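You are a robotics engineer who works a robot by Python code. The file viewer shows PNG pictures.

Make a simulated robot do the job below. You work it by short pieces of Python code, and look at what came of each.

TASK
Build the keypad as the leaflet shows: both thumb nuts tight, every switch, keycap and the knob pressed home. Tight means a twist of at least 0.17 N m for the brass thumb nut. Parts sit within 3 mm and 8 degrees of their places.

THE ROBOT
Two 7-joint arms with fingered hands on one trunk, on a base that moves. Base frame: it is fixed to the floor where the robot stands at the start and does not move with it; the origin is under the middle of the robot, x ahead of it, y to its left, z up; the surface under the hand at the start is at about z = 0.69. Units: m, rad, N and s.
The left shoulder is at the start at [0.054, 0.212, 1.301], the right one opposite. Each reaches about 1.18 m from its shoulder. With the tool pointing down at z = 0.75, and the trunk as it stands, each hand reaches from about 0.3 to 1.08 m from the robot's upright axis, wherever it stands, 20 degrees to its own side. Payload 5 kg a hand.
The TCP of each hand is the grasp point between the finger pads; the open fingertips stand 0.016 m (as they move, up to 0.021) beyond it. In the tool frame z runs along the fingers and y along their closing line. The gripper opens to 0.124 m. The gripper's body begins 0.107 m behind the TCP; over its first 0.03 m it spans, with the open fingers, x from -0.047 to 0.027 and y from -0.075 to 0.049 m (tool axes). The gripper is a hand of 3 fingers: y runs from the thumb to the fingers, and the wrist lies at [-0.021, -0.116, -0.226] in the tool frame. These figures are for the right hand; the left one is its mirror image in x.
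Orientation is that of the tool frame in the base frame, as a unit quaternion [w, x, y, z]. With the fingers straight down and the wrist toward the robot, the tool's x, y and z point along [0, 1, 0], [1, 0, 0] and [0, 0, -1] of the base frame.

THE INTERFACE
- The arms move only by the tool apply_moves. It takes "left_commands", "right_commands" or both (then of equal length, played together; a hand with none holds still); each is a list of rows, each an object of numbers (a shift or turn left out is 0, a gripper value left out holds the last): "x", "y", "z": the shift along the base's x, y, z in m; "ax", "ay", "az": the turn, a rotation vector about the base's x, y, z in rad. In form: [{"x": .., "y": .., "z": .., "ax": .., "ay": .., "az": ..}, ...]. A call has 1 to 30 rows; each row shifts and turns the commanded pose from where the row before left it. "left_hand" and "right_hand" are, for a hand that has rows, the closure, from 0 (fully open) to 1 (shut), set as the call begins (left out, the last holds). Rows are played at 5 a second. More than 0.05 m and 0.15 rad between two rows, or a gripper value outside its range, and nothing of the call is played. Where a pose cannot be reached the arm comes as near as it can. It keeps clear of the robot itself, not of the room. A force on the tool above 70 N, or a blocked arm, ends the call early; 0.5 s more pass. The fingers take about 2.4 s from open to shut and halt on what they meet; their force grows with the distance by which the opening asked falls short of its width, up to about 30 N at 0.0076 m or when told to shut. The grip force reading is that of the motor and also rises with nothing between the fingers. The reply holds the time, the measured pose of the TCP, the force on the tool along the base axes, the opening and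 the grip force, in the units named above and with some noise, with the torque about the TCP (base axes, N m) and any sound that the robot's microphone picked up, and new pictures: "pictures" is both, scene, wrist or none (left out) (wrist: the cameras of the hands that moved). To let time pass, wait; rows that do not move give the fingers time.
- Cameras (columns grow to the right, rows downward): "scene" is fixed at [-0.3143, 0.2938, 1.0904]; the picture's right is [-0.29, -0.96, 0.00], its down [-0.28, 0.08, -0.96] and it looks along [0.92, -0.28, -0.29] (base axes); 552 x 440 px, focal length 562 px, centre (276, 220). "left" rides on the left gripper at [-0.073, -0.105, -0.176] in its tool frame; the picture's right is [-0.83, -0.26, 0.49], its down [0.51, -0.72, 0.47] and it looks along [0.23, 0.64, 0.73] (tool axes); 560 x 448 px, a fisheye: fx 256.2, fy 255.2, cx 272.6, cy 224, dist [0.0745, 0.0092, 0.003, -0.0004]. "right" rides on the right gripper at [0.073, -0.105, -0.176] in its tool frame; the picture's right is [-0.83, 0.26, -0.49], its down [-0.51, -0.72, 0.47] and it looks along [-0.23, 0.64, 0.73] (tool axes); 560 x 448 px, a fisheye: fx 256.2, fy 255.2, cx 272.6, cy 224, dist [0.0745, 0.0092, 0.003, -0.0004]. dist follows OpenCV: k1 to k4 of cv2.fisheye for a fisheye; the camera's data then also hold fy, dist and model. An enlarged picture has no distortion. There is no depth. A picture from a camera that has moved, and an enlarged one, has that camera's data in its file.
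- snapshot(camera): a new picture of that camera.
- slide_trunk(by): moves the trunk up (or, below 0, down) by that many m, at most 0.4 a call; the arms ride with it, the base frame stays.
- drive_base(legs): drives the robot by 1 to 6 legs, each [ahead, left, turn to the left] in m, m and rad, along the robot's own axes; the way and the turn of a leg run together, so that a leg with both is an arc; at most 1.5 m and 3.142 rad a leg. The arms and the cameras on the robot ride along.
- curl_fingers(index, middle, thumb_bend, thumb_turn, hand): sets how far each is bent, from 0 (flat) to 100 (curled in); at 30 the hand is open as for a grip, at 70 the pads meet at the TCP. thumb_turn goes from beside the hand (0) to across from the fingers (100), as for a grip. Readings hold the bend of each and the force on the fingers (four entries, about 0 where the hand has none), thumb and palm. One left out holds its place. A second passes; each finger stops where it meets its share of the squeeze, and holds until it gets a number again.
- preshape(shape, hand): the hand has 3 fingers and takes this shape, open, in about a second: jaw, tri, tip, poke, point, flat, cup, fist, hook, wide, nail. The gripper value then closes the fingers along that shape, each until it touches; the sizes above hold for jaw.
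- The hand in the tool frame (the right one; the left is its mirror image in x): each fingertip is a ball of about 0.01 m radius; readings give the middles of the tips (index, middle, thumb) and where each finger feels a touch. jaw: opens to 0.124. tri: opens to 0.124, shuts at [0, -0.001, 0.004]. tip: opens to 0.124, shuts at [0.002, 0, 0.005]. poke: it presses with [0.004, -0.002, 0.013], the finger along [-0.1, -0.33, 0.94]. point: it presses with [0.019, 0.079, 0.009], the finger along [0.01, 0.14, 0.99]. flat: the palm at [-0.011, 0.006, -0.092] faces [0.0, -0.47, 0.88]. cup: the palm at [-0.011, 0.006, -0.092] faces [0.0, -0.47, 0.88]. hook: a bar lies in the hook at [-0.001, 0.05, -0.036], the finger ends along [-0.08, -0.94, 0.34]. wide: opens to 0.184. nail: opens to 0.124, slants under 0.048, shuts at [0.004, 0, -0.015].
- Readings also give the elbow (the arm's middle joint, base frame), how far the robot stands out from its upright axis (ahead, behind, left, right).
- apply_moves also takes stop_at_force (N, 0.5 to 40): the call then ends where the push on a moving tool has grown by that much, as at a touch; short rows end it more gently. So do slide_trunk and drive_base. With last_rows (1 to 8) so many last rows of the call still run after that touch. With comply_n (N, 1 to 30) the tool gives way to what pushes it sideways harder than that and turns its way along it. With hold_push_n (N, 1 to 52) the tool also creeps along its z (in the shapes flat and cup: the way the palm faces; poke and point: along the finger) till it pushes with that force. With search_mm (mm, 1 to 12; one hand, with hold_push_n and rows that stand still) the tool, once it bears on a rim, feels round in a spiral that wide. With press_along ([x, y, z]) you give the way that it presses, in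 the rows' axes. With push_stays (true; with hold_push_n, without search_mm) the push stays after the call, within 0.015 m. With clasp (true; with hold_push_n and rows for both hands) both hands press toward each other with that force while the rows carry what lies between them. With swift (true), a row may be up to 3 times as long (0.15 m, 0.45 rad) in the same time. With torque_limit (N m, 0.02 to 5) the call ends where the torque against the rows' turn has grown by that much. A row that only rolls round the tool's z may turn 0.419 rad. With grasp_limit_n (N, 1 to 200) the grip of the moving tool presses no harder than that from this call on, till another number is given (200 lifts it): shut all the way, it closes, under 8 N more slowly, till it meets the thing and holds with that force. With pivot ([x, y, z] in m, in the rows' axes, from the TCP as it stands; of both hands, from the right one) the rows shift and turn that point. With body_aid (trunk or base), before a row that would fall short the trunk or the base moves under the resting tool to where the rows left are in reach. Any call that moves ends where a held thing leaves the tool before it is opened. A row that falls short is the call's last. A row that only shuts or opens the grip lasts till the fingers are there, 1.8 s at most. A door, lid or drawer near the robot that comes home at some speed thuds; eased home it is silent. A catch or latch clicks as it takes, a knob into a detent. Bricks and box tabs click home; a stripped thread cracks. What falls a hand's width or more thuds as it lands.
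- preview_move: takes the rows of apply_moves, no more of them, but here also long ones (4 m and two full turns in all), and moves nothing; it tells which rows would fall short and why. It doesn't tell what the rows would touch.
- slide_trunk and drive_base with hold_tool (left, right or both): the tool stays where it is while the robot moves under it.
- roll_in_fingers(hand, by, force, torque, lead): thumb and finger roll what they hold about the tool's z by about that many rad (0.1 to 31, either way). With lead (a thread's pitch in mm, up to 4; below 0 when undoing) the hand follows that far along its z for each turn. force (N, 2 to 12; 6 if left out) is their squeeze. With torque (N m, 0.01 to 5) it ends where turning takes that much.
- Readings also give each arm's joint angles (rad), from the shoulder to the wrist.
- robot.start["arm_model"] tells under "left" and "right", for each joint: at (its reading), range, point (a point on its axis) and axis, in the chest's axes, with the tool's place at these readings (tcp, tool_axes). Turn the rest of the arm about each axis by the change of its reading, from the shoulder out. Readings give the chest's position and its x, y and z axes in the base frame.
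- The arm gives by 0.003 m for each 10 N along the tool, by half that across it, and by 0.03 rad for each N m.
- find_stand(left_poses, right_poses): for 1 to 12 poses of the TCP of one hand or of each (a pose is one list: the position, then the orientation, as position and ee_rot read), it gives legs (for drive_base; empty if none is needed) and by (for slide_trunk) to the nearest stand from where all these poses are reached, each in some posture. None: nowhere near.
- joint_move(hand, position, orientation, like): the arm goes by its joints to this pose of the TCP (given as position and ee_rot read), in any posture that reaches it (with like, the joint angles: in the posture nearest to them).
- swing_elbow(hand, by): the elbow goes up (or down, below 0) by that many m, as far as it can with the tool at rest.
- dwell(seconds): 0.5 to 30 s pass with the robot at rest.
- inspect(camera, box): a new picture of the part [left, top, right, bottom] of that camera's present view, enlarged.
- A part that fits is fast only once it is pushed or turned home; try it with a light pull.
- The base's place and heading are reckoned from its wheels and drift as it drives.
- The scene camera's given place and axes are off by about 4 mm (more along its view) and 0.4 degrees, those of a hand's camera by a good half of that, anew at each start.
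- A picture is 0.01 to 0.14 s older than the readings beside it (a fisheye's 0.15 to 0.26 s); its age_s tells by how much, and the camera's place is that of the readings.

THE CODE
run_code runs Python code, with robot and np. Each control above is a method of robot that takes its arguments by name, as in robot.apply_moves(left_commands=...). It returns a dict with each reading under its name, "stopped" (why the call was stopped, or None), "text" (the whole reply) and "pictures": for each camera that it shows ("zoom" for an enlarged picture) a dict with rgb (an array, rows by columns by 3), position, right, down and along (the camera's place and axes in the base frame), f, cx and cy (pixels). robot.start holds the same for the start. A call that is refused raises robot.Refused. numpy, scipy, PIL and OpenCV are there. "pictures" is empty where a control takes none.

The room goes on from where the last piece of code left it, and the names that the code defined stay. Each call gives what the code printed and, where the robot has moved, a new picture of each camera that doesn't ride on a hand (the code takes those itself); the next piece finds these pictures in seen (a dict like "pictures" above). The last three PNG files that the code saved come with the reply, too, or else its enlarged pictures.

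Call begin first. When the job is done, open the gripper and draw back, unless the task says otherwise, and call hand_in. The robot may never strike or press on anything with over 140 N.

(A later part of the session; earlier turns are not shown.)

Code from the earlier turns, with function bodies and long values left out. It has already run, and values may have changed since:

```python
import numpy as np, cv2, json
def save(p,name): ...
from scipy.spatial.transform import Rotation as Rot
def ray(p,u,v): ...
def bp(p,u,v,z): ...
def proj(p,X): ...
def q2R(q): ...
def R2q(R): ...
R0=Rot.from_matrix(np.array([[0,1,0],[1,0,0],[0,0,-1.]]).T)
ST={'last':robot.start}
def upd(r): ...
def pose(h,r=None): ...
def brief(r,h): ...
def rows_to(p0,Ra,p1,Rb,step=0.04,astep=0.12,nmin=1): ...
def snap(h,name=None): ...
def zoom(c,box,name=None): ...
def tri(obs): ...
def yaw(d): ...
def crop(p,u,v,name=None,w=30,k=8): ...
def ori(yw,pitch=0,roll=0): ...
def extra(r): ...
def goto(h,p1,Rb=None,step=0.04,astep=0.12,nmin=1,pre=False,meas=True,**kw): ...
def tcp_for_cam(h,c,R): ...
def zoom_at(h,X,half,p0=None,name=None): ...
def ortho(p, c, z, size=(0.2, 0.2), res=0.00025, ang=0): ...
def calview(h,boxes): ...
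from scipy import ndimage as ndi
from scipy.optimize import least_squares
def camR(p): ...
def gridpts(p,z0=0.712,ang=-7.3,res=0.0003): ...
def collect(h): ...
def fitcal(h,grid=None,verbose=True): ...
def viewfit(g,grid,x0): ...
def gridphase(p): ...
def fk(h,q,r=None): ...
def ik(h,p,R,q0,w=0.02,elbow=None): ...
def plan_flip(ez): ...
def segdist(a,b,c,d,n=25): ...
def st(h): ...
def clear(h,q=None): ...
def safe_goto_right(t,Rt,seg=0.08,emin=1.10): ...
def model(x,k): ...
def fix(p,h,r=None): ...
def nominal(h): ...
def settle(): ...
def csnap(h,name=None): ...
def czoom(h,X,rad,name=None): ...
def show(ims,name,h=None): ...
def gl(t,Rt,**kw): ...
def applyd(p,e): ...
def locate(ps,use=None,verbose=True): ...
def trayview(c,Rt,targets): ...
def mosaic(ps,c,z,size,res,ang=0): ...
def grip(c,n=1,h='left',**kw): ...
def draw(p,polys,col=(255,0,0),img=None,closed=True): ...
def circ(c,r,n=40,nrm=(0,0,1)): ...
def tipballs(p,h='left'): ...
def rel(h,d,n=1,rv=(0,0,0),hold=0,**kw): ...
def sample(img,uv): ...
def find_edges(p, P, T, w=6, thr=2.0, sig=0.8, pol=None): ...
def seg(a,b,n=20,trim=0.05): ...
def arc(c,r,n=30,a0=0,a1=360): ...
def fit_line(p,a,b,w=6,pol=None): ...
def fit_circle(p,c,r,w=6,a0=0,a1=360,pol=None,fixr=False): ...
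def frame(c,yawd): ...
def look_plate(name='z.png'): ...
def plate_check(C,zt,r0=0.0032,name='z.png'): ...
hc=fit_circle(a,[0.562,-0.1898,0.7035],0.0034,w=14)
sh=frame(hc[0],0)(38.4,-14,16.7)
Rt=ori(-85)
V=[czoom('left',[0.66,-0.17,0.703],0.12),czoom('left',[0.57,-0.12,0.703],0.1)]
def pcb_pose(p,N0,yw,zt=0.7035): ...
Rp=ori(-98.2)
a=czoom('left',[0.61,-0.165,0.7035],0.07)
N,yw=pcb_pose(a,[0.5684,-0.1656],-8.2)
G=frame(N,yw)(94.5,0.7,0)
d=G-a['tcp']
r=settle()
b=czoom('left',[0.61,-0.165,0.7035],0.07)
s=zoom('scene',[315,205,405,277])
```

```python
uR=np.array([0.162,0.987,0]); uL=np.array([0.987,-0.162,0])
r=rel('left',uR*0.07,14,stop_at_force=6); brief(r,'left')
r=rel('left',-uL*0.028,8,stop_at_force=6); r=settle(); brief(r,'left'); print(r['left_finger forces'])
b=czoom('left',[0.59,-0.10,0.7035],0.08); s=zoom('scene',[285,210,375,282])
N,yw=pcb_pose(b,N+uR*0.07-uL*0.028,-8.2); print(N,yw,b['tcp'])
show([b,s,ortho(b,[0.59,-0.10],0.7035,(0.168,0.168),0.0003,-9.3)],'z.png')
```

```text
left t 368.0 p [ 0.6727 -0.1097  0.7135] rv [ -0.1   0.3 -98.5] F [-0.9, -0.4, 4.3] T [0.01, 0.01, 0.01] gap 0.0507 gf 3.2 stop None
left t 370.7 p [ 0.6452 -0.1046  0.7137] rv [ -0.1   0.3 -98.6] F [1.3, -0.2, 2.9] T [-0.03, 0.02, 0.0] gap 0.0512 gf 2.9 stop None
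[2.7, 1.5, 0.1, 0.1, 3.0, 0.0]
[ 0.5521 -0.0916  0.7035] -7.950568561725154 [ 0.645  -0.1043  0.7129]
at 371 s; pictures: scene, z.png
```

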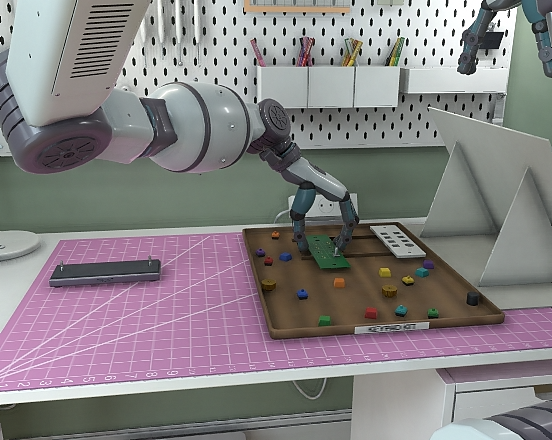

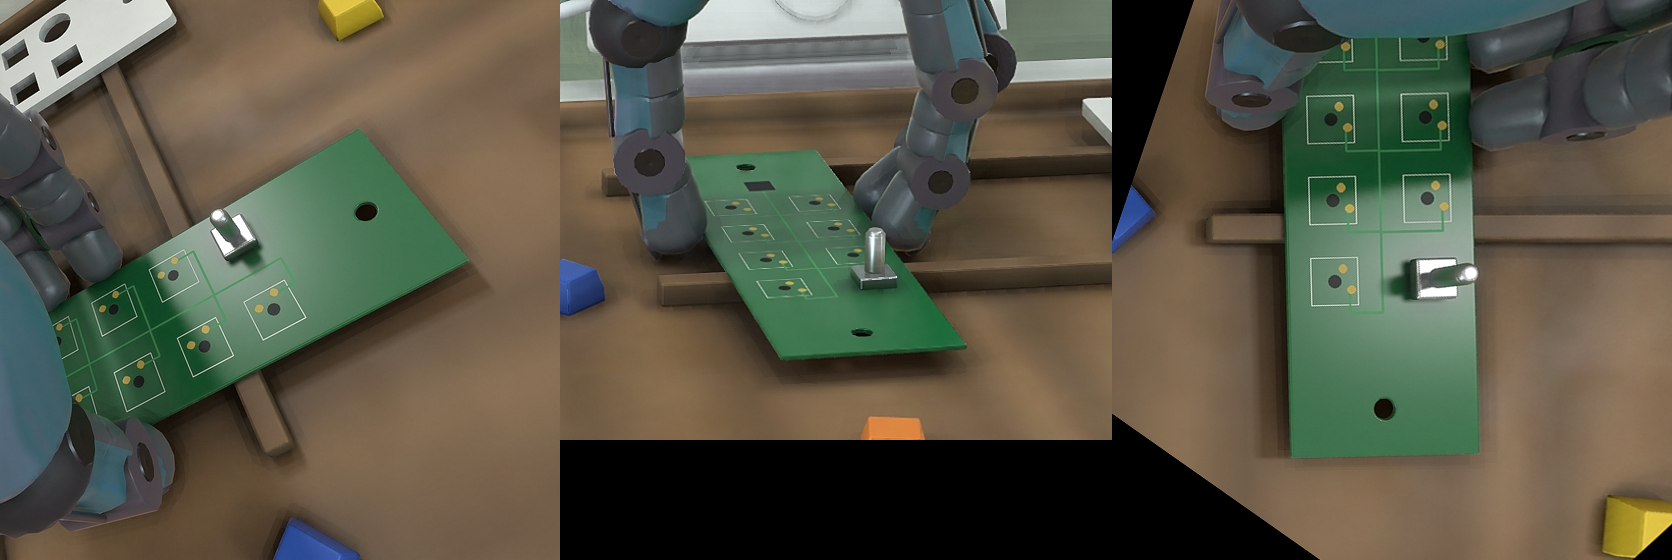

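```python
grip(0.5,2); rel('left',[0,0,0.002],1); rel('left',uL*0.014,3,hold=1)
r=rel('left',[0,0,-0.005],5,stop_at_force=2); rel('left',[0,0,0.0008],1); r=grip(0.62,3,grasp_limit_n=3); r=settle(); brief(r,'left'); print(r['left_finger forces'])
r=rel('left',-uL*0.026,9,stop_at_force=6); r=settle(); brief(r,'left'); print(r['left_finger forces'])
s0=zoom('scene',[285,215,375,287])
grip(0.5,2); r=settle()
b=czoom('left',[0.57,-0.10,0.7035],0.08); s=zoom('scene',[285,215,375,287])
show([s0,s,ortho(b,[0.59,-0.10],0.7035,(0.168,0.168),0.0003,-9.3)],'z.png')
```

```text
! stopped in row 3 (left hand): the force on the tool changed by as much as was asked; the commanded pose now lies on the row's line, as far along as the tool got
left t 377.4 p [ 0.6582 -0.1075  0.7138] rv [  0.    0.2 -98.6] F [-0.4, 0.4, -0.5] T [-0.04, -0.01, -0.03] gap 0.0526 gf 3.3 stop None
[1.3, 1.3, 0.0, 0.1, 2.7, 0.0]
left t 380.2 p [ 0.634  -0.1009  0.7163] rv [ -0.1   0.3 -98.6] F [0.4, -0.2, 3.5] T [0.03, -0.03, 0.0] gap 0.0475 gf 0.7 stop None
[1.4, 0.1, 0.1, 0.1, 1.8, 0.1]
at 382 s; pictures: scene, z.png
```

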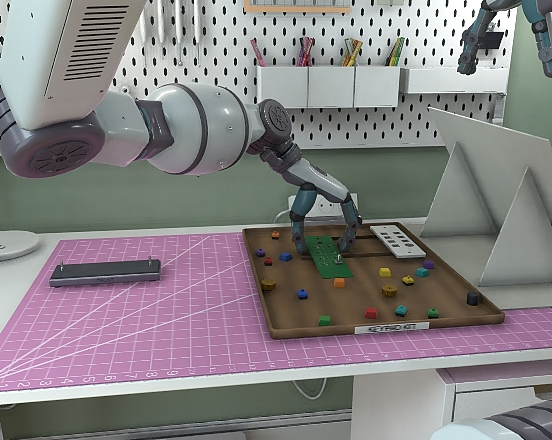

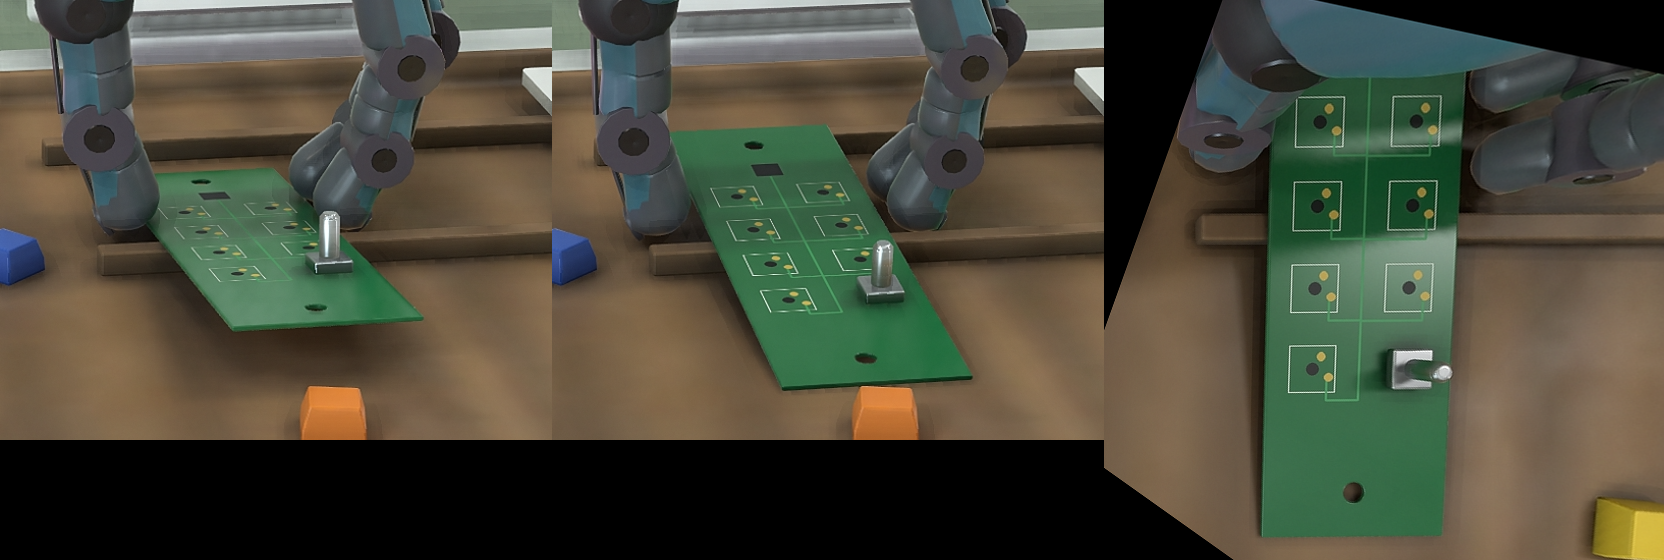

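```python
grip(0.47,2); rel('left',[0,0,0.003],1); settle()
Rp=ori(-101); r=goto('left',[0.6443,-0.1043,0.718],Rp,step=0.004,astep=0.02); r=rel('left',[0,0,-0.007],7,stop_at_force=2); r=settle(); brief(r,'left')
rel('left',[0,0,0.0003],1)
r=grip(0.7,3,grasp_limit_n=6); r=settle(); brief(r,'left'); print(r['left_finger forces'],r['left_fingertips'])
s0=zoom('scene',[285,215,375,287]); g0=czoom('left',[0.59,-0.10,0.7035],0.08)
r=rel('left',[0,0,0.008],8); r=settle(); brief(r,'left'); print(r['left_finger forces'],r['left_fingertips'])
s1=zoom('scene',[285,215,375,287]); g1=czoom('left',[0.59,-0.10,0.7115],0.08)
show([s0,s1,g1],'z.png')
```

```text
! stopped in row 7 (left hand): the force on the tool changed by as much as was asked; the commanded pose now lies on the row's line, as far along as the tool got
left t 388.1 p [ 0.643  -0.1068  0.7133] rv [  -0.1    0.3 -100.6] F [0.0, -0.6, 0.5] T [-0.03, 0.0, 0.03] gap 0.065 gf 0.0 stop None
left t 390.1 p [ 0.6436 -0.1055  0.7133] rv [   0.     0.4 -100.6] F [0.2, -0.3, 1.0] T [-0.03, -0.04, -0.01] gap 0.052 gf 6.4 stop None
[3.7, 2.7, 0.1, 0.0, 6.6, 0.1] [[-0.0075, 0.0357, 0.0057], [0.0164, 0.0361, 0.0045], [-0.0002, -0.0369, 0.0039]]
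left t 392.5 p [ 0.6441 -0.1051  0.7201] rv [   0.     0.4 -100.6] F [0.4, 0.2, -0.2] T [0.01, 0.0, -0.01] gap 0.052 gf 6.4 stop None
[3.6, 2.1, 0.1, 0.0, 5.9, 0.0] [[-0.0075, 0.0357, 0.0057], [0.0161, 0.0357, 0.0055], [-0.0002, -0.0369, 0.0039]]
at 392 s; pictures: scene, z.png
```

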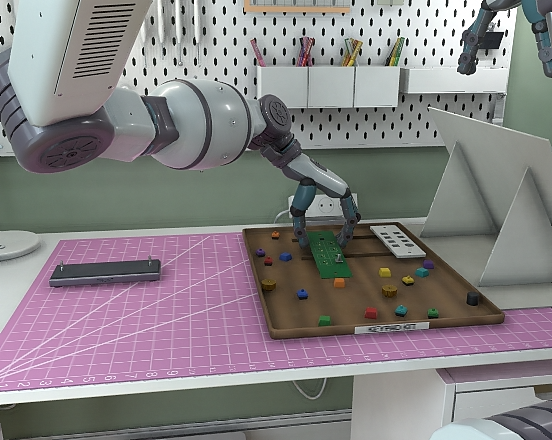

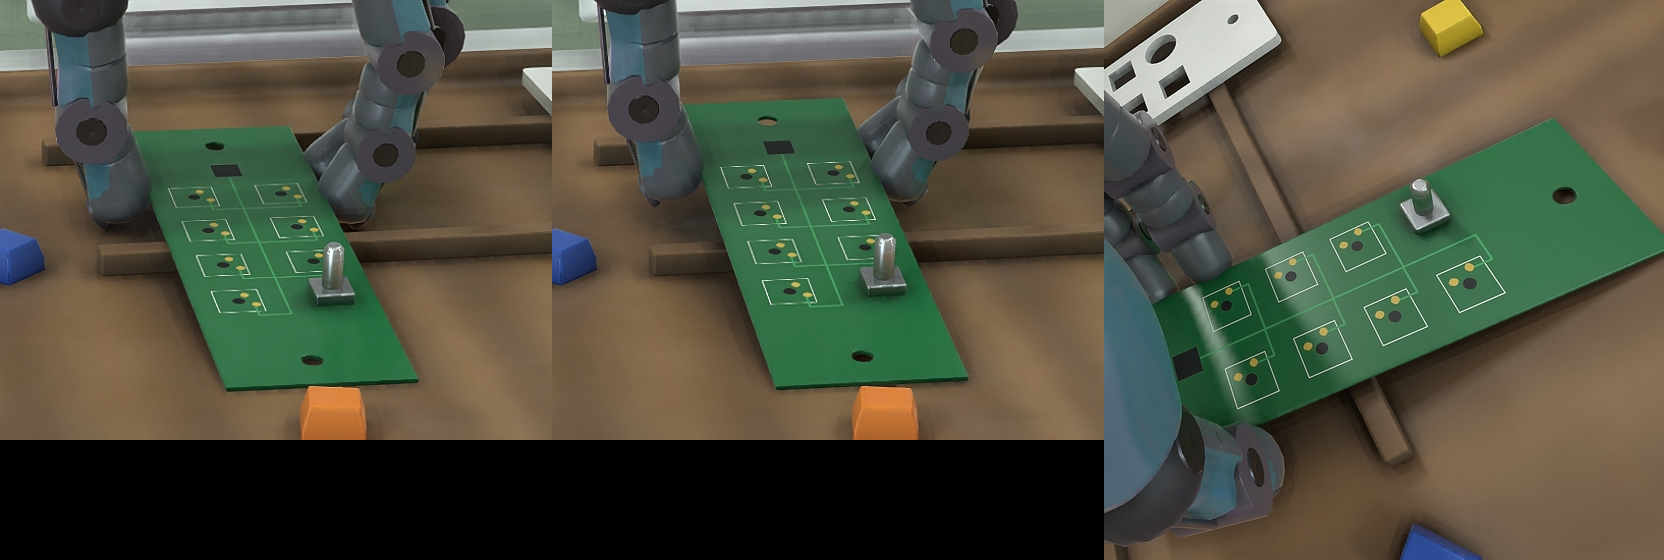

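```python
r=rel('left',[0,0,0.007],7); r=settle(); brief(r,'left'); print(r['left_finger forces'],r['left_fingertips'])
s1=zoom('scene',[285,212,375,284]); g1=czoom('left',[0.585,-0.10,0.715],0.08)
r=upd(robot.dwell(seconds=8)); g2=czoom('left',[0.585,-0.10,0.715],0.08)
show([s1,g1,g2],'z.png')
```

```text
left t 394.5 p [ 0.6432 -0.1067  0.7276] rv [   0.     0.4 -100.6] F [-0.1, 0.4, 0.0] T [-0.03, 0.02, -0.01] gap 0.0514 gf 6.2 stop None
[3.8, 1.7, 0.1, 0.0, 5.6, 0.0] [[-0.0075, 0.0357, 0.0057], [0.0161, 0.0357, 0.0055], [-0.0002, -0.0369, 0.0039]]
at 403 s; pictures: scene, z.png
```

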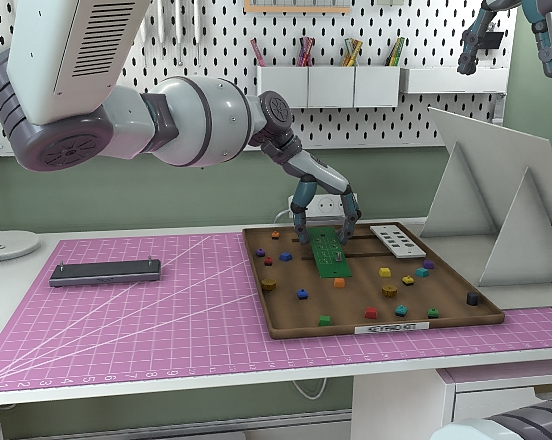

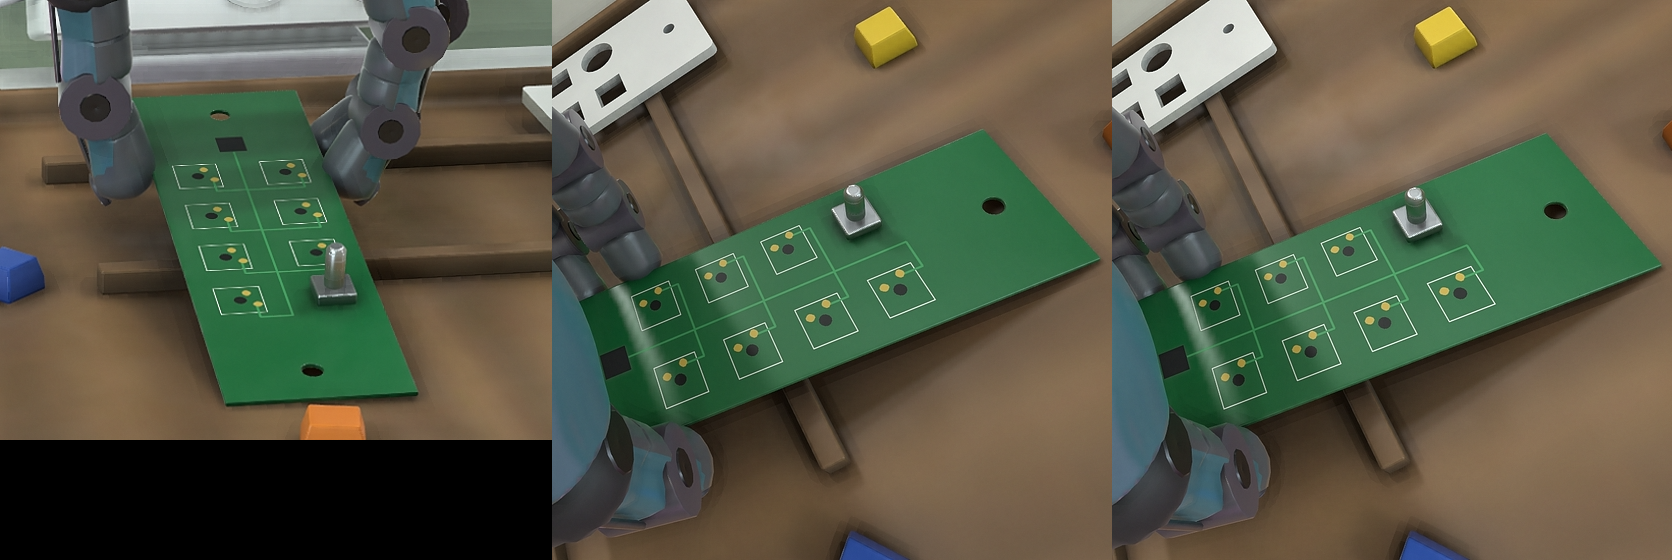

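```python
r=rel('left',[0,0,-0.016],16,stop_at_force=2); brief(r,'left')
grip(0.47,2); r=rel('left',[0,0,0.002],1); r=settle()
b=czoom('left',[0.58,-0.10,0.7035],0.085); s=zoom('scene',[285,215,375,287]); print(b['tcp'])
show([s,ortho(b,[0.59,-0.10],0.7035,(0.168,0.168),0.0003,-9.3)],'z.png')
```

```text
! stopped in row 16 (left hand): the force on the tool changed by as much as was asked; the commanded pose now lies on the row's line, as far along as the tool got
left t 406.4 p [ 0.643  -0.1059  0.7141] rv [   0.1    0.3 -100.6] F [0.3, -0.1, 1.9] T [0.06, 0.01, -0.01] gap 0.0321 gf 3.3 stop stopped in row 16 (left hand): the force on the tool changed by as much as was asked; the commanded pose now lies on the row's line, as far along as the tool got
[ 0.6455 -0.1062  0.7149]
at 409 s; pictures: scene, z.png
```

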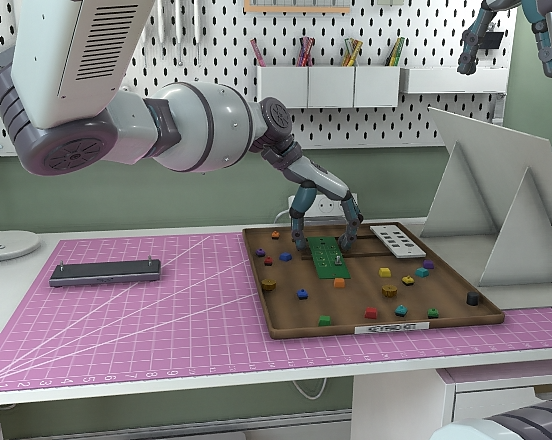

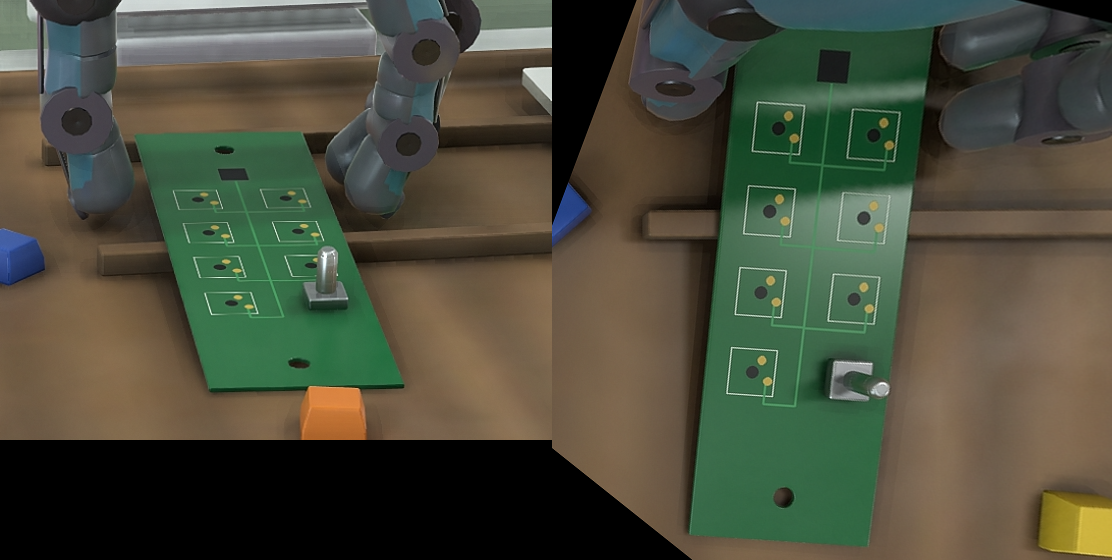

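```python
DOTS=np.array([[u,v,0] for u in (36,12,-12,-36) for v in (14,-14) if not(u==-36 and v==-14)])/1000.
def dot_uv(p,X,Rb,r=0.0018):
    # dark disc centre by its rim
    t=np.linspace(0,2*np.pi,24,endpoint=False); P=X+Rb.apply(np.stack([np.cos(t),np.sin(t),0*t],1)*r); 
    uv0=proj(p,X)[0]; rad=np.linalg.norm(proj(p,P)-uv0,axis=1).max()
    H,W=p['rgb'].shape[:2]; w=int(rad*2.6)
    u0,v0=int(uv0[0]),int(uv0[1])
    if u0<w or v0<w or u0>=W-w or v0>=H-w: return None
    im=p['rgb'][v0-w:v0+w+1,u0-w:u0+w+1].astype(float); sc=ndi.gaussian_filter(im[...,1]-0.5*(im[...,0]+im[...,2]),0.7)
    gg=ndi.gaussian_filter(im[...,1],0.7); bg=np.median(gg); lo=gg.min()
    if np.median(sc)<8: return None
    m=gg<(bg+lo)/2; lab,n=ndi.label(m); k=lab.flat[gg.argmin()]; m=lab==k
    if not(0.4<m.sum()/(np.pi*rad*rad)<1.5): return None
    ww=np.clip((bg-gg)/(bg-lo),0,1)*ndi.binary_dilation(m,iterations=1); c=ndi.center_of_mass(ww)
    return np.array([u0-w+c[1]+0.5,v0-w+c[0]+0.5])
def pcb_fit(p,clicks=None,init=None):
    if init is None:
        Xm=np.array([c[0] for c in clicks])/1000.; uv=np.array([c[1] for c in clicks],float)
        x=np.concatenate([bp(p,*uv.mean(0),p['tcp'][2]-0.008),[0,0,np.radians(np.degrees((p['Rt']*R0.inv()).as_rotvec()[2])+90)]])
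        x=least_squares(lambda x:(proj(p,x[:3]+Rot.from_rotvec(x[3:]).apply(Xm))-uv).ravel(),x,x_scale=[.001]*3+[.01]*3).x
    else: x=np.concatenate([init[0],init[1].as_rotvec()])
    for it in range(2):
        Rb=Rot.from_rotvec(x[3:]); ob=[(d,dot_uv(p,x[:3]+Rb.apply(d),Rb)) for d in DOTS]+[(np.array([-0.074,0,0]),dot_uv(p,x[:3]+Rb.apply([-0.074,0,0]),Rb,0.0034))]
        ob=[o for o in ob if o[1] is not None]; Xm=np.array([o[0] for o in ob]); uv=np.array([o[1] for o in ob])
        sol=least_squares(lambda x:(proj(p,x[:3]+Rot.from_rotvec(x[3:]).apply(Xm))-uv).ravel(),x,x_scale=[.001]*3+[.01]*3,loss='soft_l1',f_scale=0.3); x=sol.x
    Rb=Rot.from_rotvec(x[3:]); print('n',len(ob),'rms',sol.fun.std().round(2),'c',x[:3],'ypr',Rb.as_euler('ZYX',degrees=True).round(2))
    return x[:3],Rb
def tips_in(p,c,Rb,tips): print('   tips in board mm',(Rb.inv().apply(p['tcp']+p['Rt'].apply(tips)-c)*1000).round(1).tolist())
T0=[[-0.0075,0.0357,0.0055],[0.0161,0.0357,0.0053],[-0.0002,-0.0369,0.0039]]
c,Rb=pcb_fit(a,init=(frame([0.5684,-0.1665,0.7035],-8.1)(74.5,0,0),Rot.from_euler('z',-8.1,degrees=True)))
c,Rb=pcb_fit(g0,init=(np.array([0.6011,-0.0957,0.7045]),Rot.from_euler('ZYX',[-11,-4.5,0],degrees=True))); tips_in(g0,c,Rb,T0)
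c,Rb=pcb_fit(g1,clicks=[((36,14,0),(128,379)),((36,-14,0),(103,305)),((-36,14,0),(348,289)),((-12,-14,0),(236,248)),((-74,0,0),(441,206))]); tips_in(g1,c,Rb,T0)
c,Rb=pcb_fit(g2,init=(c,Rb)); tips_in(g2,c,Rb,T0)
cN,RN=pcb_fit(b,init=(np.array([0.599,-0.0957,0.7045]),Rot.from_euler('ZYX',[-15.5,-4.5,0],degrees=True)))
```

```text
n 8 rms 0.18 c [ 0.6422 -0.176   0.7057] ypr [-8.26  0.05  0.04]
n 8 rms 0.23 c [ 0.5986 -0.0958  0.706 ] ypr [-10.66  -4.51  -0.03]
   tips in board mm [[38.3, -36.4, -2.1], [61.9, -36.4, -3.9], [45.6, 36.2, -0.8]]
n 8 rms 0.17 c [ 0.5989 -0.0966  0.7155] ypr [-10.93 -11.06  -0.73]
   tips in board mm [[38.4, -36.5, -2.4], [61.6, -36.2, -6.8], [45.5, 36.2, -1.0]]
n 8 rms 0.18 c [ 0.5994 -0.0961  0.7156] ypr [-11.79 -11.25  -0.52]
   tips in board mm [[38.6, -36.4, -2.5], [61.7, -35.9, -7.0], [44.5, 36.3, -1.2]]
n 8 rms 0.17 c [ 0.5982 -0.0942  0.7056] ypr [-13.36  -4.39   0.38]
at 409 s; pictures: none, as the robot has not moved
```

```python
ywb=RN.as_euler('ZYX',degrees=True)[0]; Rz=Rot.from_euler('z',ywb,degrees=True)
Rg=Rot.from_rotvec(Rz.apply([0,1,0])*np.radians(-3.3))*ori(ywb-90)
G=cN+RN.apply([0.035,0,-0.0008])-Rg.apply([0,0,0.005]); print(G)
r=goto('left',[G[0],G[1],0.718],Rg,step=0.004,astep=0.02); settle()
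b=czoom('left',[0.58,-0.10,0.7035],0.085); cN,RN=pcb_fit(b,init=(cN,RN)); tips_in(b,cN,RN,ST['last']['left_fingertips'])
d=cN+RN.apply([0.035,0,-0.0008])-b['Rt'].apply([0,0,0.005])-b['tcp']; print(d)
r=rel('left',[d[0],d[1],0],1,hold=1)
r=rel('left',[0,0,-0.007],7,stop_at_force=2); r=settle(); brief(r,'left')
r=grip(0.7,3,grasp_limit_n=11); r=settle(); brief(r,'left'); print(r['left_finger forces'],r['left_fingertips'])
g0=czoom('left',[0.58,-0.10,0.7035],0.085); c,Rb=pcb_fit(g0,init=(cN,RN)); tips_in(g0,c,Rb,r['left_fingertips'])
r=rel('left',[0,0,0.008],8); r=settle(); brief(r,'left'); print(r['left_finger forces'])
s1=zoom('scene',[285,215,375,287]); g1=czoom('left',[0.58,-0.10,0.7115],0.085); show([s1,g0,g1],'z.png')
c,Rb=pcb_fit(g1,init=(c+g1['tcp']-g0['tcp'],Rb)); tips_in(g1,c,Rb,r['left_fingertips'])
```

```text
[ 0.6319 -0.1022  0.7125]
n 8 rms 0.21 c [ 0.5968 -0.0947  0.7063] ypr [-13.52  -4.4    0.29]
   tips in board mm [[25.8, -42.8, 5.0], [50.6, -41.5, 5.0], [35.8, 43.9, 6.5]]
[ 0.0003 -0.0004 -0.0057]
  ! stopped in row 7 (left hand): the force on the tool changed by as much as was asked; the commanded pose now lies on the row's line, as far along as the tool got
left t 413.9 p [ 0.63   -0.1025  0.7141] rv [   2.2   -3.2 -103.8] F [-0.6, 0.1, 0.8] T [-0.03, 0.03, 0.01] gap 0.0658 gf 0.0 stop None
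left t 416.2 p [ 0.6314 -0.1041  0.7166] rv [   2.2   -3.2 -103.5] F [0.0, -1.6, 5.9] T [0.06, 0.06, 0.04] gap 0.0429 gf 5.2 stop None
[3.5, 0.3, 0.0, 0.0, 4.7, 0.0] [[-0.0085, 0.0305, 0.0039], [0.0159, 0.0303, 0.0043], [-0.0001, -0.0278, 0.0017]]
n 8 rms 3.5 c [ 0.5972 -0.0928  0.7088] ypr [-13.23   6.01   0.28]
   tips in board mm [[26.6, -32.9, 6.6], [50.7, -32.8, 10.2], [34.9, 25.4, 9.7]]
  ! stopped in row 8 (left hand): the held thing left the tool; the commanded pose is now the measured one
left t 419.1 p [ 0.6291 -0.102   0.7221] rv [   2.1   -3.2 -103.6] F [-0.6, -0.3, -0.4] T [0.0, -0.03, -0.02] gap 0.0389 gf 0.0 stop None
[0.1, 0.1, 0.0, 0.1, 0.0, 0.1]
n 5 rms 7.3 c [ 0.5971 -0.0952  0.6982] ypr [-17.73   2.7  -13.36]
   tips in board mm [[26.3, -30.1, 13.7], [49.7, -29.0, 17.2], [29.2, 27.1, 29.5]]
at 419 s; pictures: scene, z.png
```

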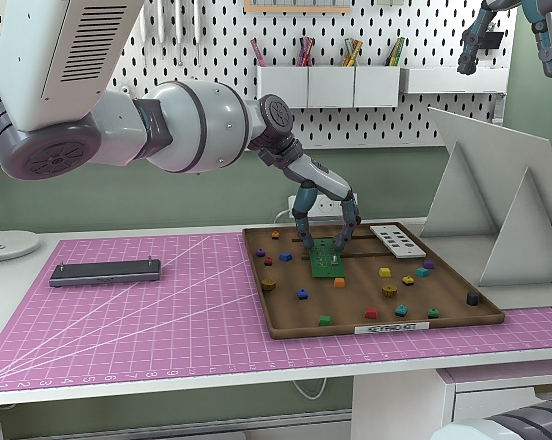

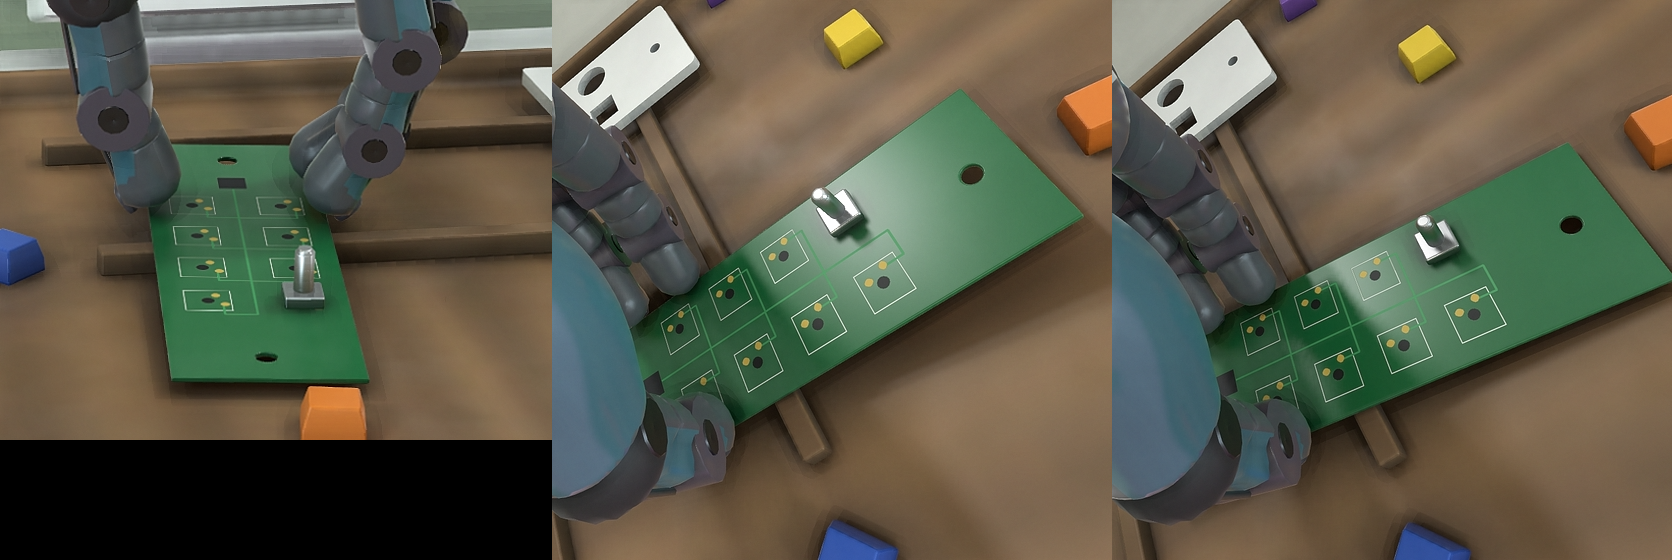

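```python
rel('left',[0,0,0.008],2); grip(0.46,2); r=goto('left',[0.645,-0.113,0.735],ori(-110),step=0.01,astep=0.04); settle()
b=czoom('left',[0.58,-0.09,0.7035],0.085); save(b,'z.png')
for yw in (-19,-21,-23):
  for dy in (-0.002,0.002):
    try: cN,RN=pcb_fit(b,init=(np.array([0.598,-0.095+dy,0.7058]),Rot.from_euler('ZYX',[yw,-4.4,1],degrees=True)))
    except Exception as e: print('x')
```

```text
n 8 rms 0.58 c [ 0.5962 -0.0901  0.7052] ypr [-17.69  -4.23  -0.3 ]
n 8 rms 0.2 c [ 0.5964 -0.0897  0.7058] ypr [-17.42  -4.27   0.68]
n 5 rms 7.03 c [ 0.5961 -0.0898  0.707 ] ypr [-17.69  -7.46   2.72]
n 8 rms 0.21 c [ 0.5964 -0.0897  0.7058] ypr [-17.42  -4.27   0.68]
n 2 rms 0.0 c [ 0.5891 -0.0941  0.7287] ypr [-22.77 -22.42  72.54]
n 8 rms 0.2 c [ 0.5964 -0.0897  0.7058] ypr [-17.42  -4.28   0.68]
at 423 s; pictures: scene, z.png
```

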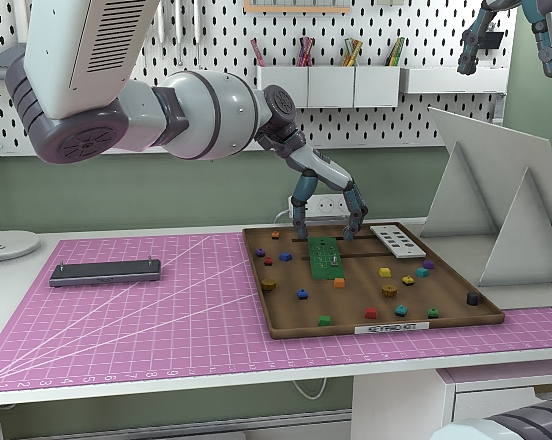

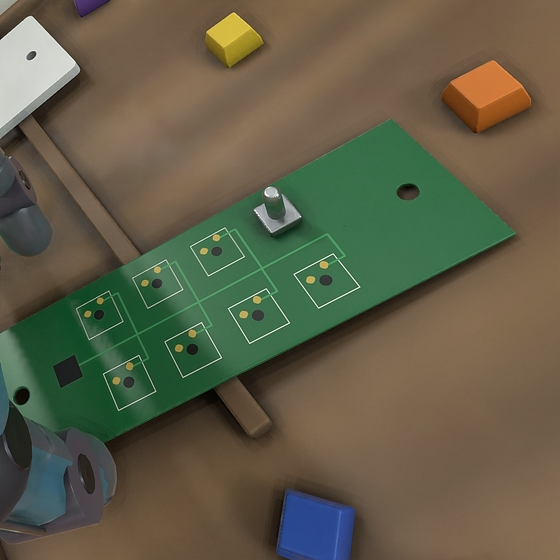

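```python
TJ=np.array([[-0.008,0.036,0.0053],[0.016,0.036,0.0052],[0,-0.0368,0.0039]])
want=cN+RN.apply(np.array([[44,-36.4,-0.6],[68,-36.4,0.0],[52,36.4,-0.5]])/1000)
Rg,_=Rot.align_vectors(want-want.mean(0),TJ-TJ.mean(0)); G=want.mean(0)-Rg.apply(TJ.mean(0)); print(want,G,(Rg*R0.inv()).as_euler('ZYX',degrees=True))
r=goto('left',[G[0],G[1],G[2]+0.006],Rg,step=0.005,astep=0.02); settle()
b=czoom('left',[0.58,-0.09,0.7035],0.085); cN,RN=pcb_fit(b,init=(cN,RN)); tips_in(b,cN,RN,TJ)
want=cN+RN.apply(np.array([[44,-36.4,-0.6],[68,-36.4,0.0],[52,36.4,-0.5]])/1000); d=want.mean(0)-(b['tcp']+b['Rt'].apply(TJ.mean(0))); print(d)
r=rel('left',[d[0],d[1],0],1,hold=1)
r=rel('left',[0,0,d[2]],8,stop_at_force=2); r=settle(); brief(r,'left'); print(r['left_finger forces'])
grip(0.52,2); r=settle()
b=czoom('left',[0.58,-0.09,0.7035],0.085); cN,RN=pcb_fit(b,init=(cN,RN)); tips_in(b,cN,RN,TJ); print(r['left_fingertips'],r['left_finger_gap'])
s1=zoom('scene',[295,225,365,281]); show([s1,draw(b,tipballs(b))],'z.png')
```

```text
[[ 0.6275 -0.1375  0.708 ]
 [ 0.6502 -0.1447  0.7104]
 [ 0.6568 -0.0705  0.7096]] [ 0.6454 -0.1054  0.7138] [-107.4787   -0.4683    5.4711]
n 8 rms 0.24 c [ 0.596  -0.0893  0.7061] ypr [-17.49  -4.3    0.76]
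   tips in board mm [[45.0, -35.9, 6.1], [69.0, -35.9, 6.6], [53.1, 36.9, 5.6]]
[-0.0006 -0.0002 -0.0065]
left t 427.9 p [ 0.6447 -0.1041  0.7136] rv [   2.8   -5.5 -107.5] F [0.1, 0.9, 0.3] T [-0.01, 0.03, -0.02] gap 0.0658 gf 0.1 stop None
[0.0, 0.1, 0.1, 0.0, 0.0, 0.1]
n 8 rms 0.27 c [ 0.5956 -0.0892  0.7062] ypr [-17.52  -4.27   0.65]
   tips in board mm [[43.3, -36.1, -0.5], [67.3, -36.1, 0.0], [51.4, 36.7, -0.8]]
[[-0.0077, 0.0399, 0.0049], [0.0154, 0.0394, 0.004], [0.0001, -0.0405, 0.003]] 0.0608
at 430 s; pictures: scene, z.png
```

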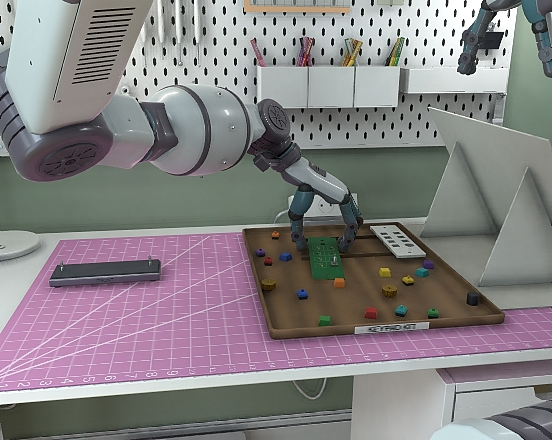

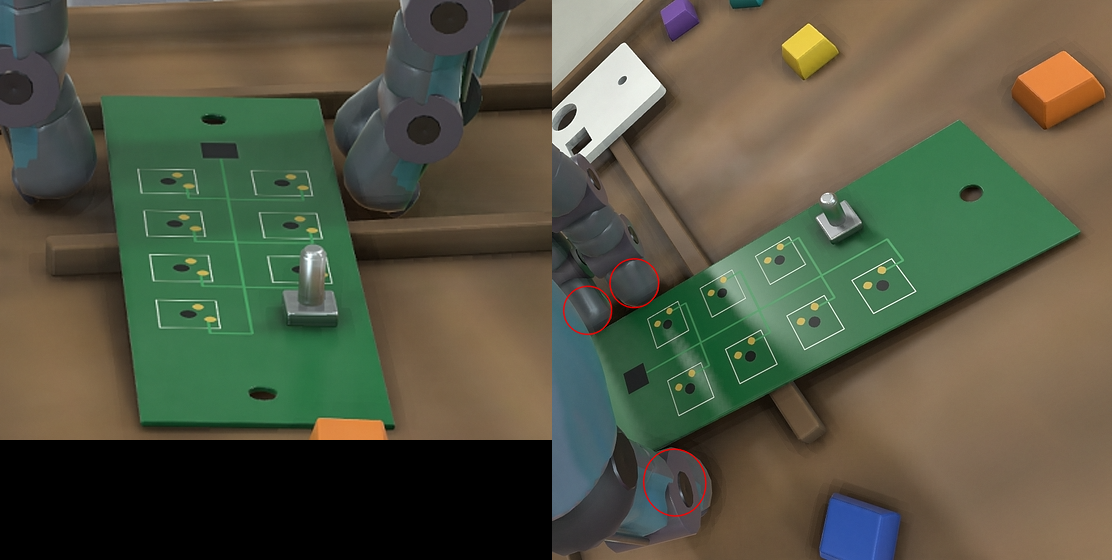

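```python
c,Rb=cN,RN
for f,cl in ((2,0.60),(5,0.63),(9,0.66)):
    r=grip(cl,3,grasp_limit_n=f); r=settle(); print(f,r['left_finger_gap'],r['left_grasp_force'],r['left_finger forces'],r['left_fingertips'],r['left_wrist_force'])
    g0=czoom('left',[0.58,-0.09,0.7035],0.085); c,Rb=pcb_fit(g0,init=(c,Rb)); tips_in(g0,c,Rb,r['left_fingertips'])
    if abs(Rb.as_euler('ZYX',degrees=True)[1]+4.3)>0.8: break
s1=zoom('scene',[295,225,365,281]); show([s1,draw(g0,tipballs(g0))],'z.png')
```

```text
2 0.0532 1.6 [1.3, 0.4, 0.0, 0.0, 2.3, 0.1] [[-0.0086, 0.036, 0.0048], [0.0167, 0.0364, 0.005], [-0.0002, -0.0374, 0.0041]] [-0.9, 0.2, 1.1]
n 8 rms 0.24 c [ 0.5956 -0.0886  0.7062] ypr [-17.29  -4.22   0.6 ]
   tips in board mm [[42.8, -36.7, 0.2], [68.1, -37.2, 0.4], [51.5, 36.7, -0.8]]
5 0.0529 4.9 [3.4, 1.5, 0.0, 0.0, 5.4, 0.0] [[-0.0087, 0.035, 0.0047], [0.0157, 0.0356, 0.0052], [-0.0005, -0.037, 0.0033]] [0.8, 0.3, 0.0]
n 8 rms 0.27 c [ 0.5957 -0.0883  0.7061] ypr [-17.34  -4.47   0.56]
   tips in board mm [[42.8, -35.8, -0.2], [67.2, -36.5, -0.3], [51.3, 36.2, -0.3]]
9 0.0504 8.6 [5.7, 2.9, 0.0, 0.0, 8.8, 0.0] [[-0.0087, 0.035, 0.0047], [0.0157, 0.0356, 0.0052], [-0.0002, -0.0366, 0.0038]] [0.2, 0.6, 0.6]
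n 8 rms 0.26 c [ 0.596  -0.0881  0.7061] ypr [-17.73  -4.42   0.82]
   tips in board mm [[42.8, -35.9, 0.2], [67.2, -36.5, 0.1], [51.2, 35.7, -0.6]]
at 434 s; pictures: scene, z.png
```

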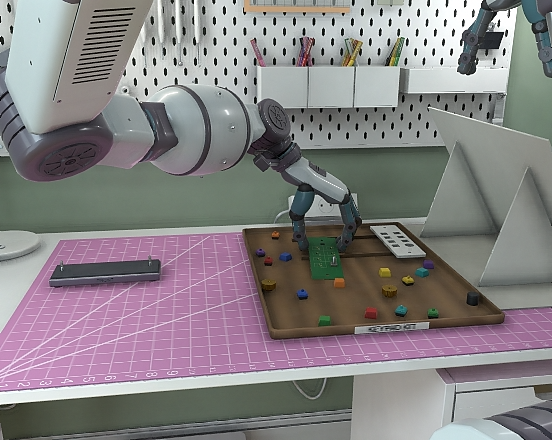

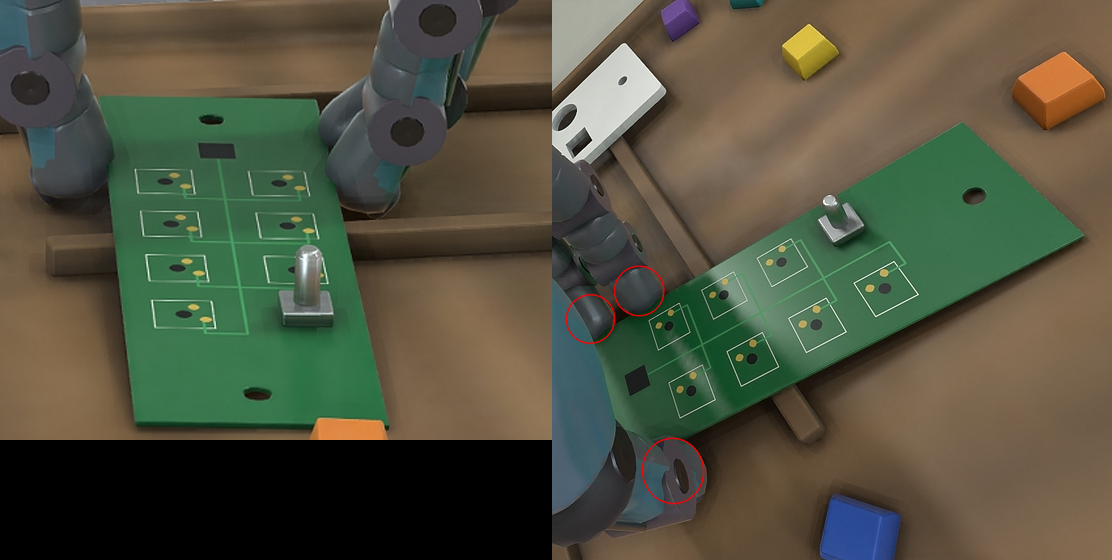

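```python
def chk(X=None):
    global c,Rb,g0
    r=settle(); print(r['time_s'],r['left_finger_gap'],r['left_grasp_force'],r['left_finger forces'],r['left_wrist_force'])
    pos,Rt=pose('left'); ci=pos+Rt.apply(g0['Rt'].inv().apply(c-g0['tcp'])); Ri=Rt*g0['Rt'].inv()*Rb
    g=czoom('left',ci+Ri.apply([-0.018,0,0]),0.085); ci=g['tcp']+g['Rt'].apply(g0['Rt'].inv().apply(c-g0['tcp']))
    c,Rb=pcb_fit(g,init=(ci,Ri)); g0=g; tips_in(g0,c,Rb,TJ)
grip(0.68,2,grasp_limit_n=12); chk()
rel('left',[0,0,0.003],4); chk()
rel('left',[0,0,0.003],4); chk()
upd(robot.dwell(seconds=4)); chk()
s1=zoom('scene',[295,222,365,278]); show([s1,draw(g0,tipballs(g0))],'z.png')
```

```text
435.2 0.0506 12.0 [7.2, 3.5, 0.0, 0.1, 11.2, 0.0] [-0.8, 0.3, -0.5]
n 8 rms 0.27 c [ 0.5959 -0.0884  0.7062] ypr [-17.36  -4.46   0.7 ]
   tips in board mm [[43.3, -36.7, -0.5], [67.3, -36.8, -0.1], [51.6, 36.1, -0.8]]
436.8 0.0507 11.9 [7.2, 3.4, 0.0, 0.0, 10.7, 0.1] [0.9, -0.7, -0.4]
n 8 rms 0.25 c [ 0.5966 -0.0892  0.7076] ypr [-16.98  -5.98   0.41]
   tips in board mm [[43.2, -36.6, -0.4], [67.2, -36.8, -0.5], [52.0, 36.1, -0.7]]
438.3 0.0509 12.2 [7.7, 3.9, 0.0, 0.0, 11.6, 0.0] [0.3, 1.2, 0.1]
n 8 rms 0.19 c [ 0.5965 -0.0903  0.7117] ypr [-17.66  -7.48   1.34]
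   tips in board mm [[43.3, -36.3, 0.2], [67.3, -36.3, -0.6], [51.2, 36.5, -1.4]]
442.8 0.0512 11.8 [8.1, 3.5, 0.1, 0.0, 11.6, 0.0] [0.1, 0.0, -0.9]
n 8 rms 0.2 c [ 0.5961 -0.0904  0.7116] ypr [-17.28  -7.49   1.04]
   tips in board mm [[43.4, -36.4, -0.0], [67.4, -36.6, -0.8], [51.8, 36.3, -1.3]]
at 443 s; pictures: scene, z.png
```

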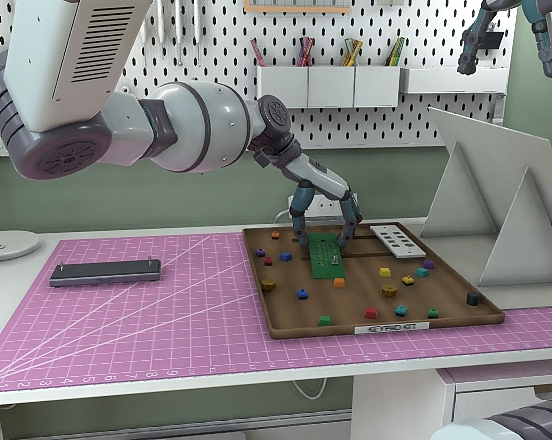

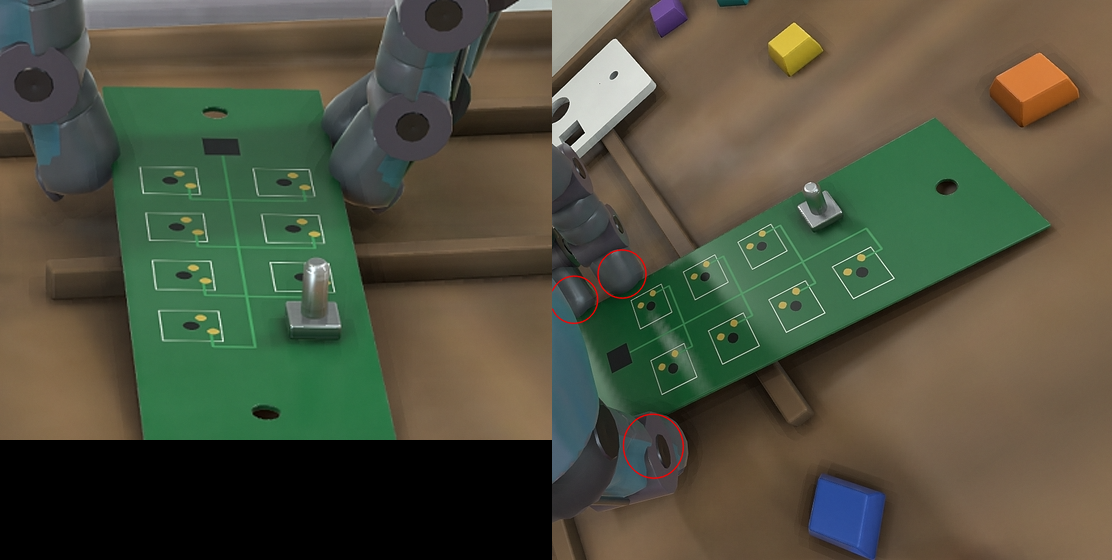

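```python
rel('left',[0,0,0.004],5); chk()
upd(robot.dwell(seconds=5)); chk()
```

```text
! stopped in row 5 (left hand): the held thing left the tool; the commanded pose is now the measured one
445.1 0.037 0.0 [0.1, 0.0, 0.1, 0.0, 0.0, 0.0] [0.3, 0.1, -0.2]
n 7 rms 0.05 c [ 0.5946 -0.0944  0.7061] ypr [-22.17  -3.93   1.08]
   tips in board mm [[45.8, -27.4, 10.2], [69.7, -25.5, 10.8], [48.0, 45.8, 9.8]]
450.6 0.0383 0.0 [0.1, 0.0, 0.1, 0.0, 0.0, 0.1] [0.4, 0.3, -0.2]
n 8 rms 0.17 c [ 0.5947 -0.0944  0.7065] ypr [-22.18  -1.48   0.37]
   tips in board mm [[45.3, -27.5, 11.4], [69.1, -25.6, 13.1], [47.4, 45.7, 12.0]]
at 451 s; pictures: scene, 666_zoom.png, 669_zoom.png
```

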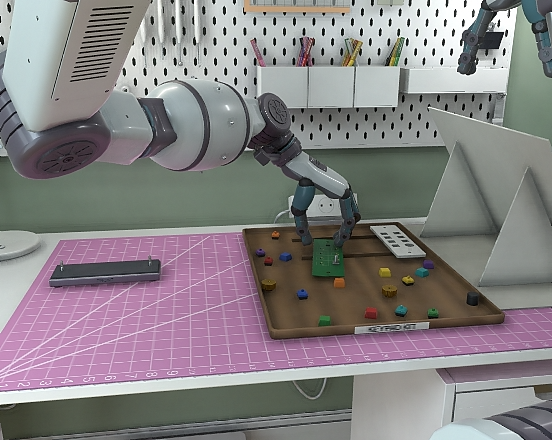

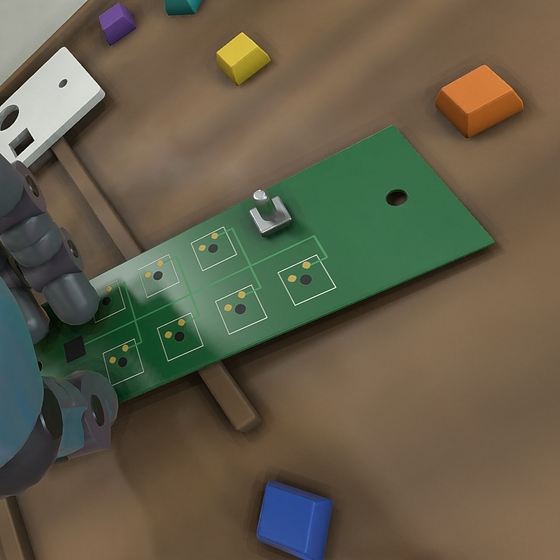

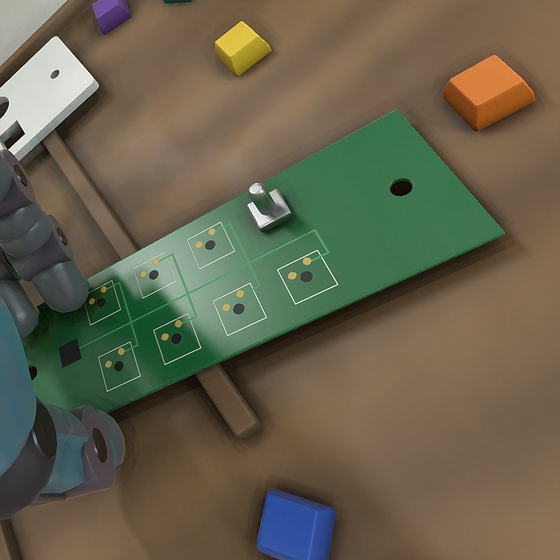

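```python
grip(0.44,2); upd(robot.dwell(seconds=3))
b=czoom('left',[0.58,-0.09,0.7035],0.085); cN,RN=pcb_fit(b,init=(c,Rb))
s1=zoom('scene',[295,222,365,278]); show([s1,ortho(b,[0.60,-0.09],0.7057,(0.2,0.168),0.0003,-9.3)],'z.png')
```

```text
n 8 rms 0.24 c [ 0.5946 -0.0944  0.706 ] ypr [-22.2   -4.29   1.05]
at 455 s; pictures: scene, z.png
```

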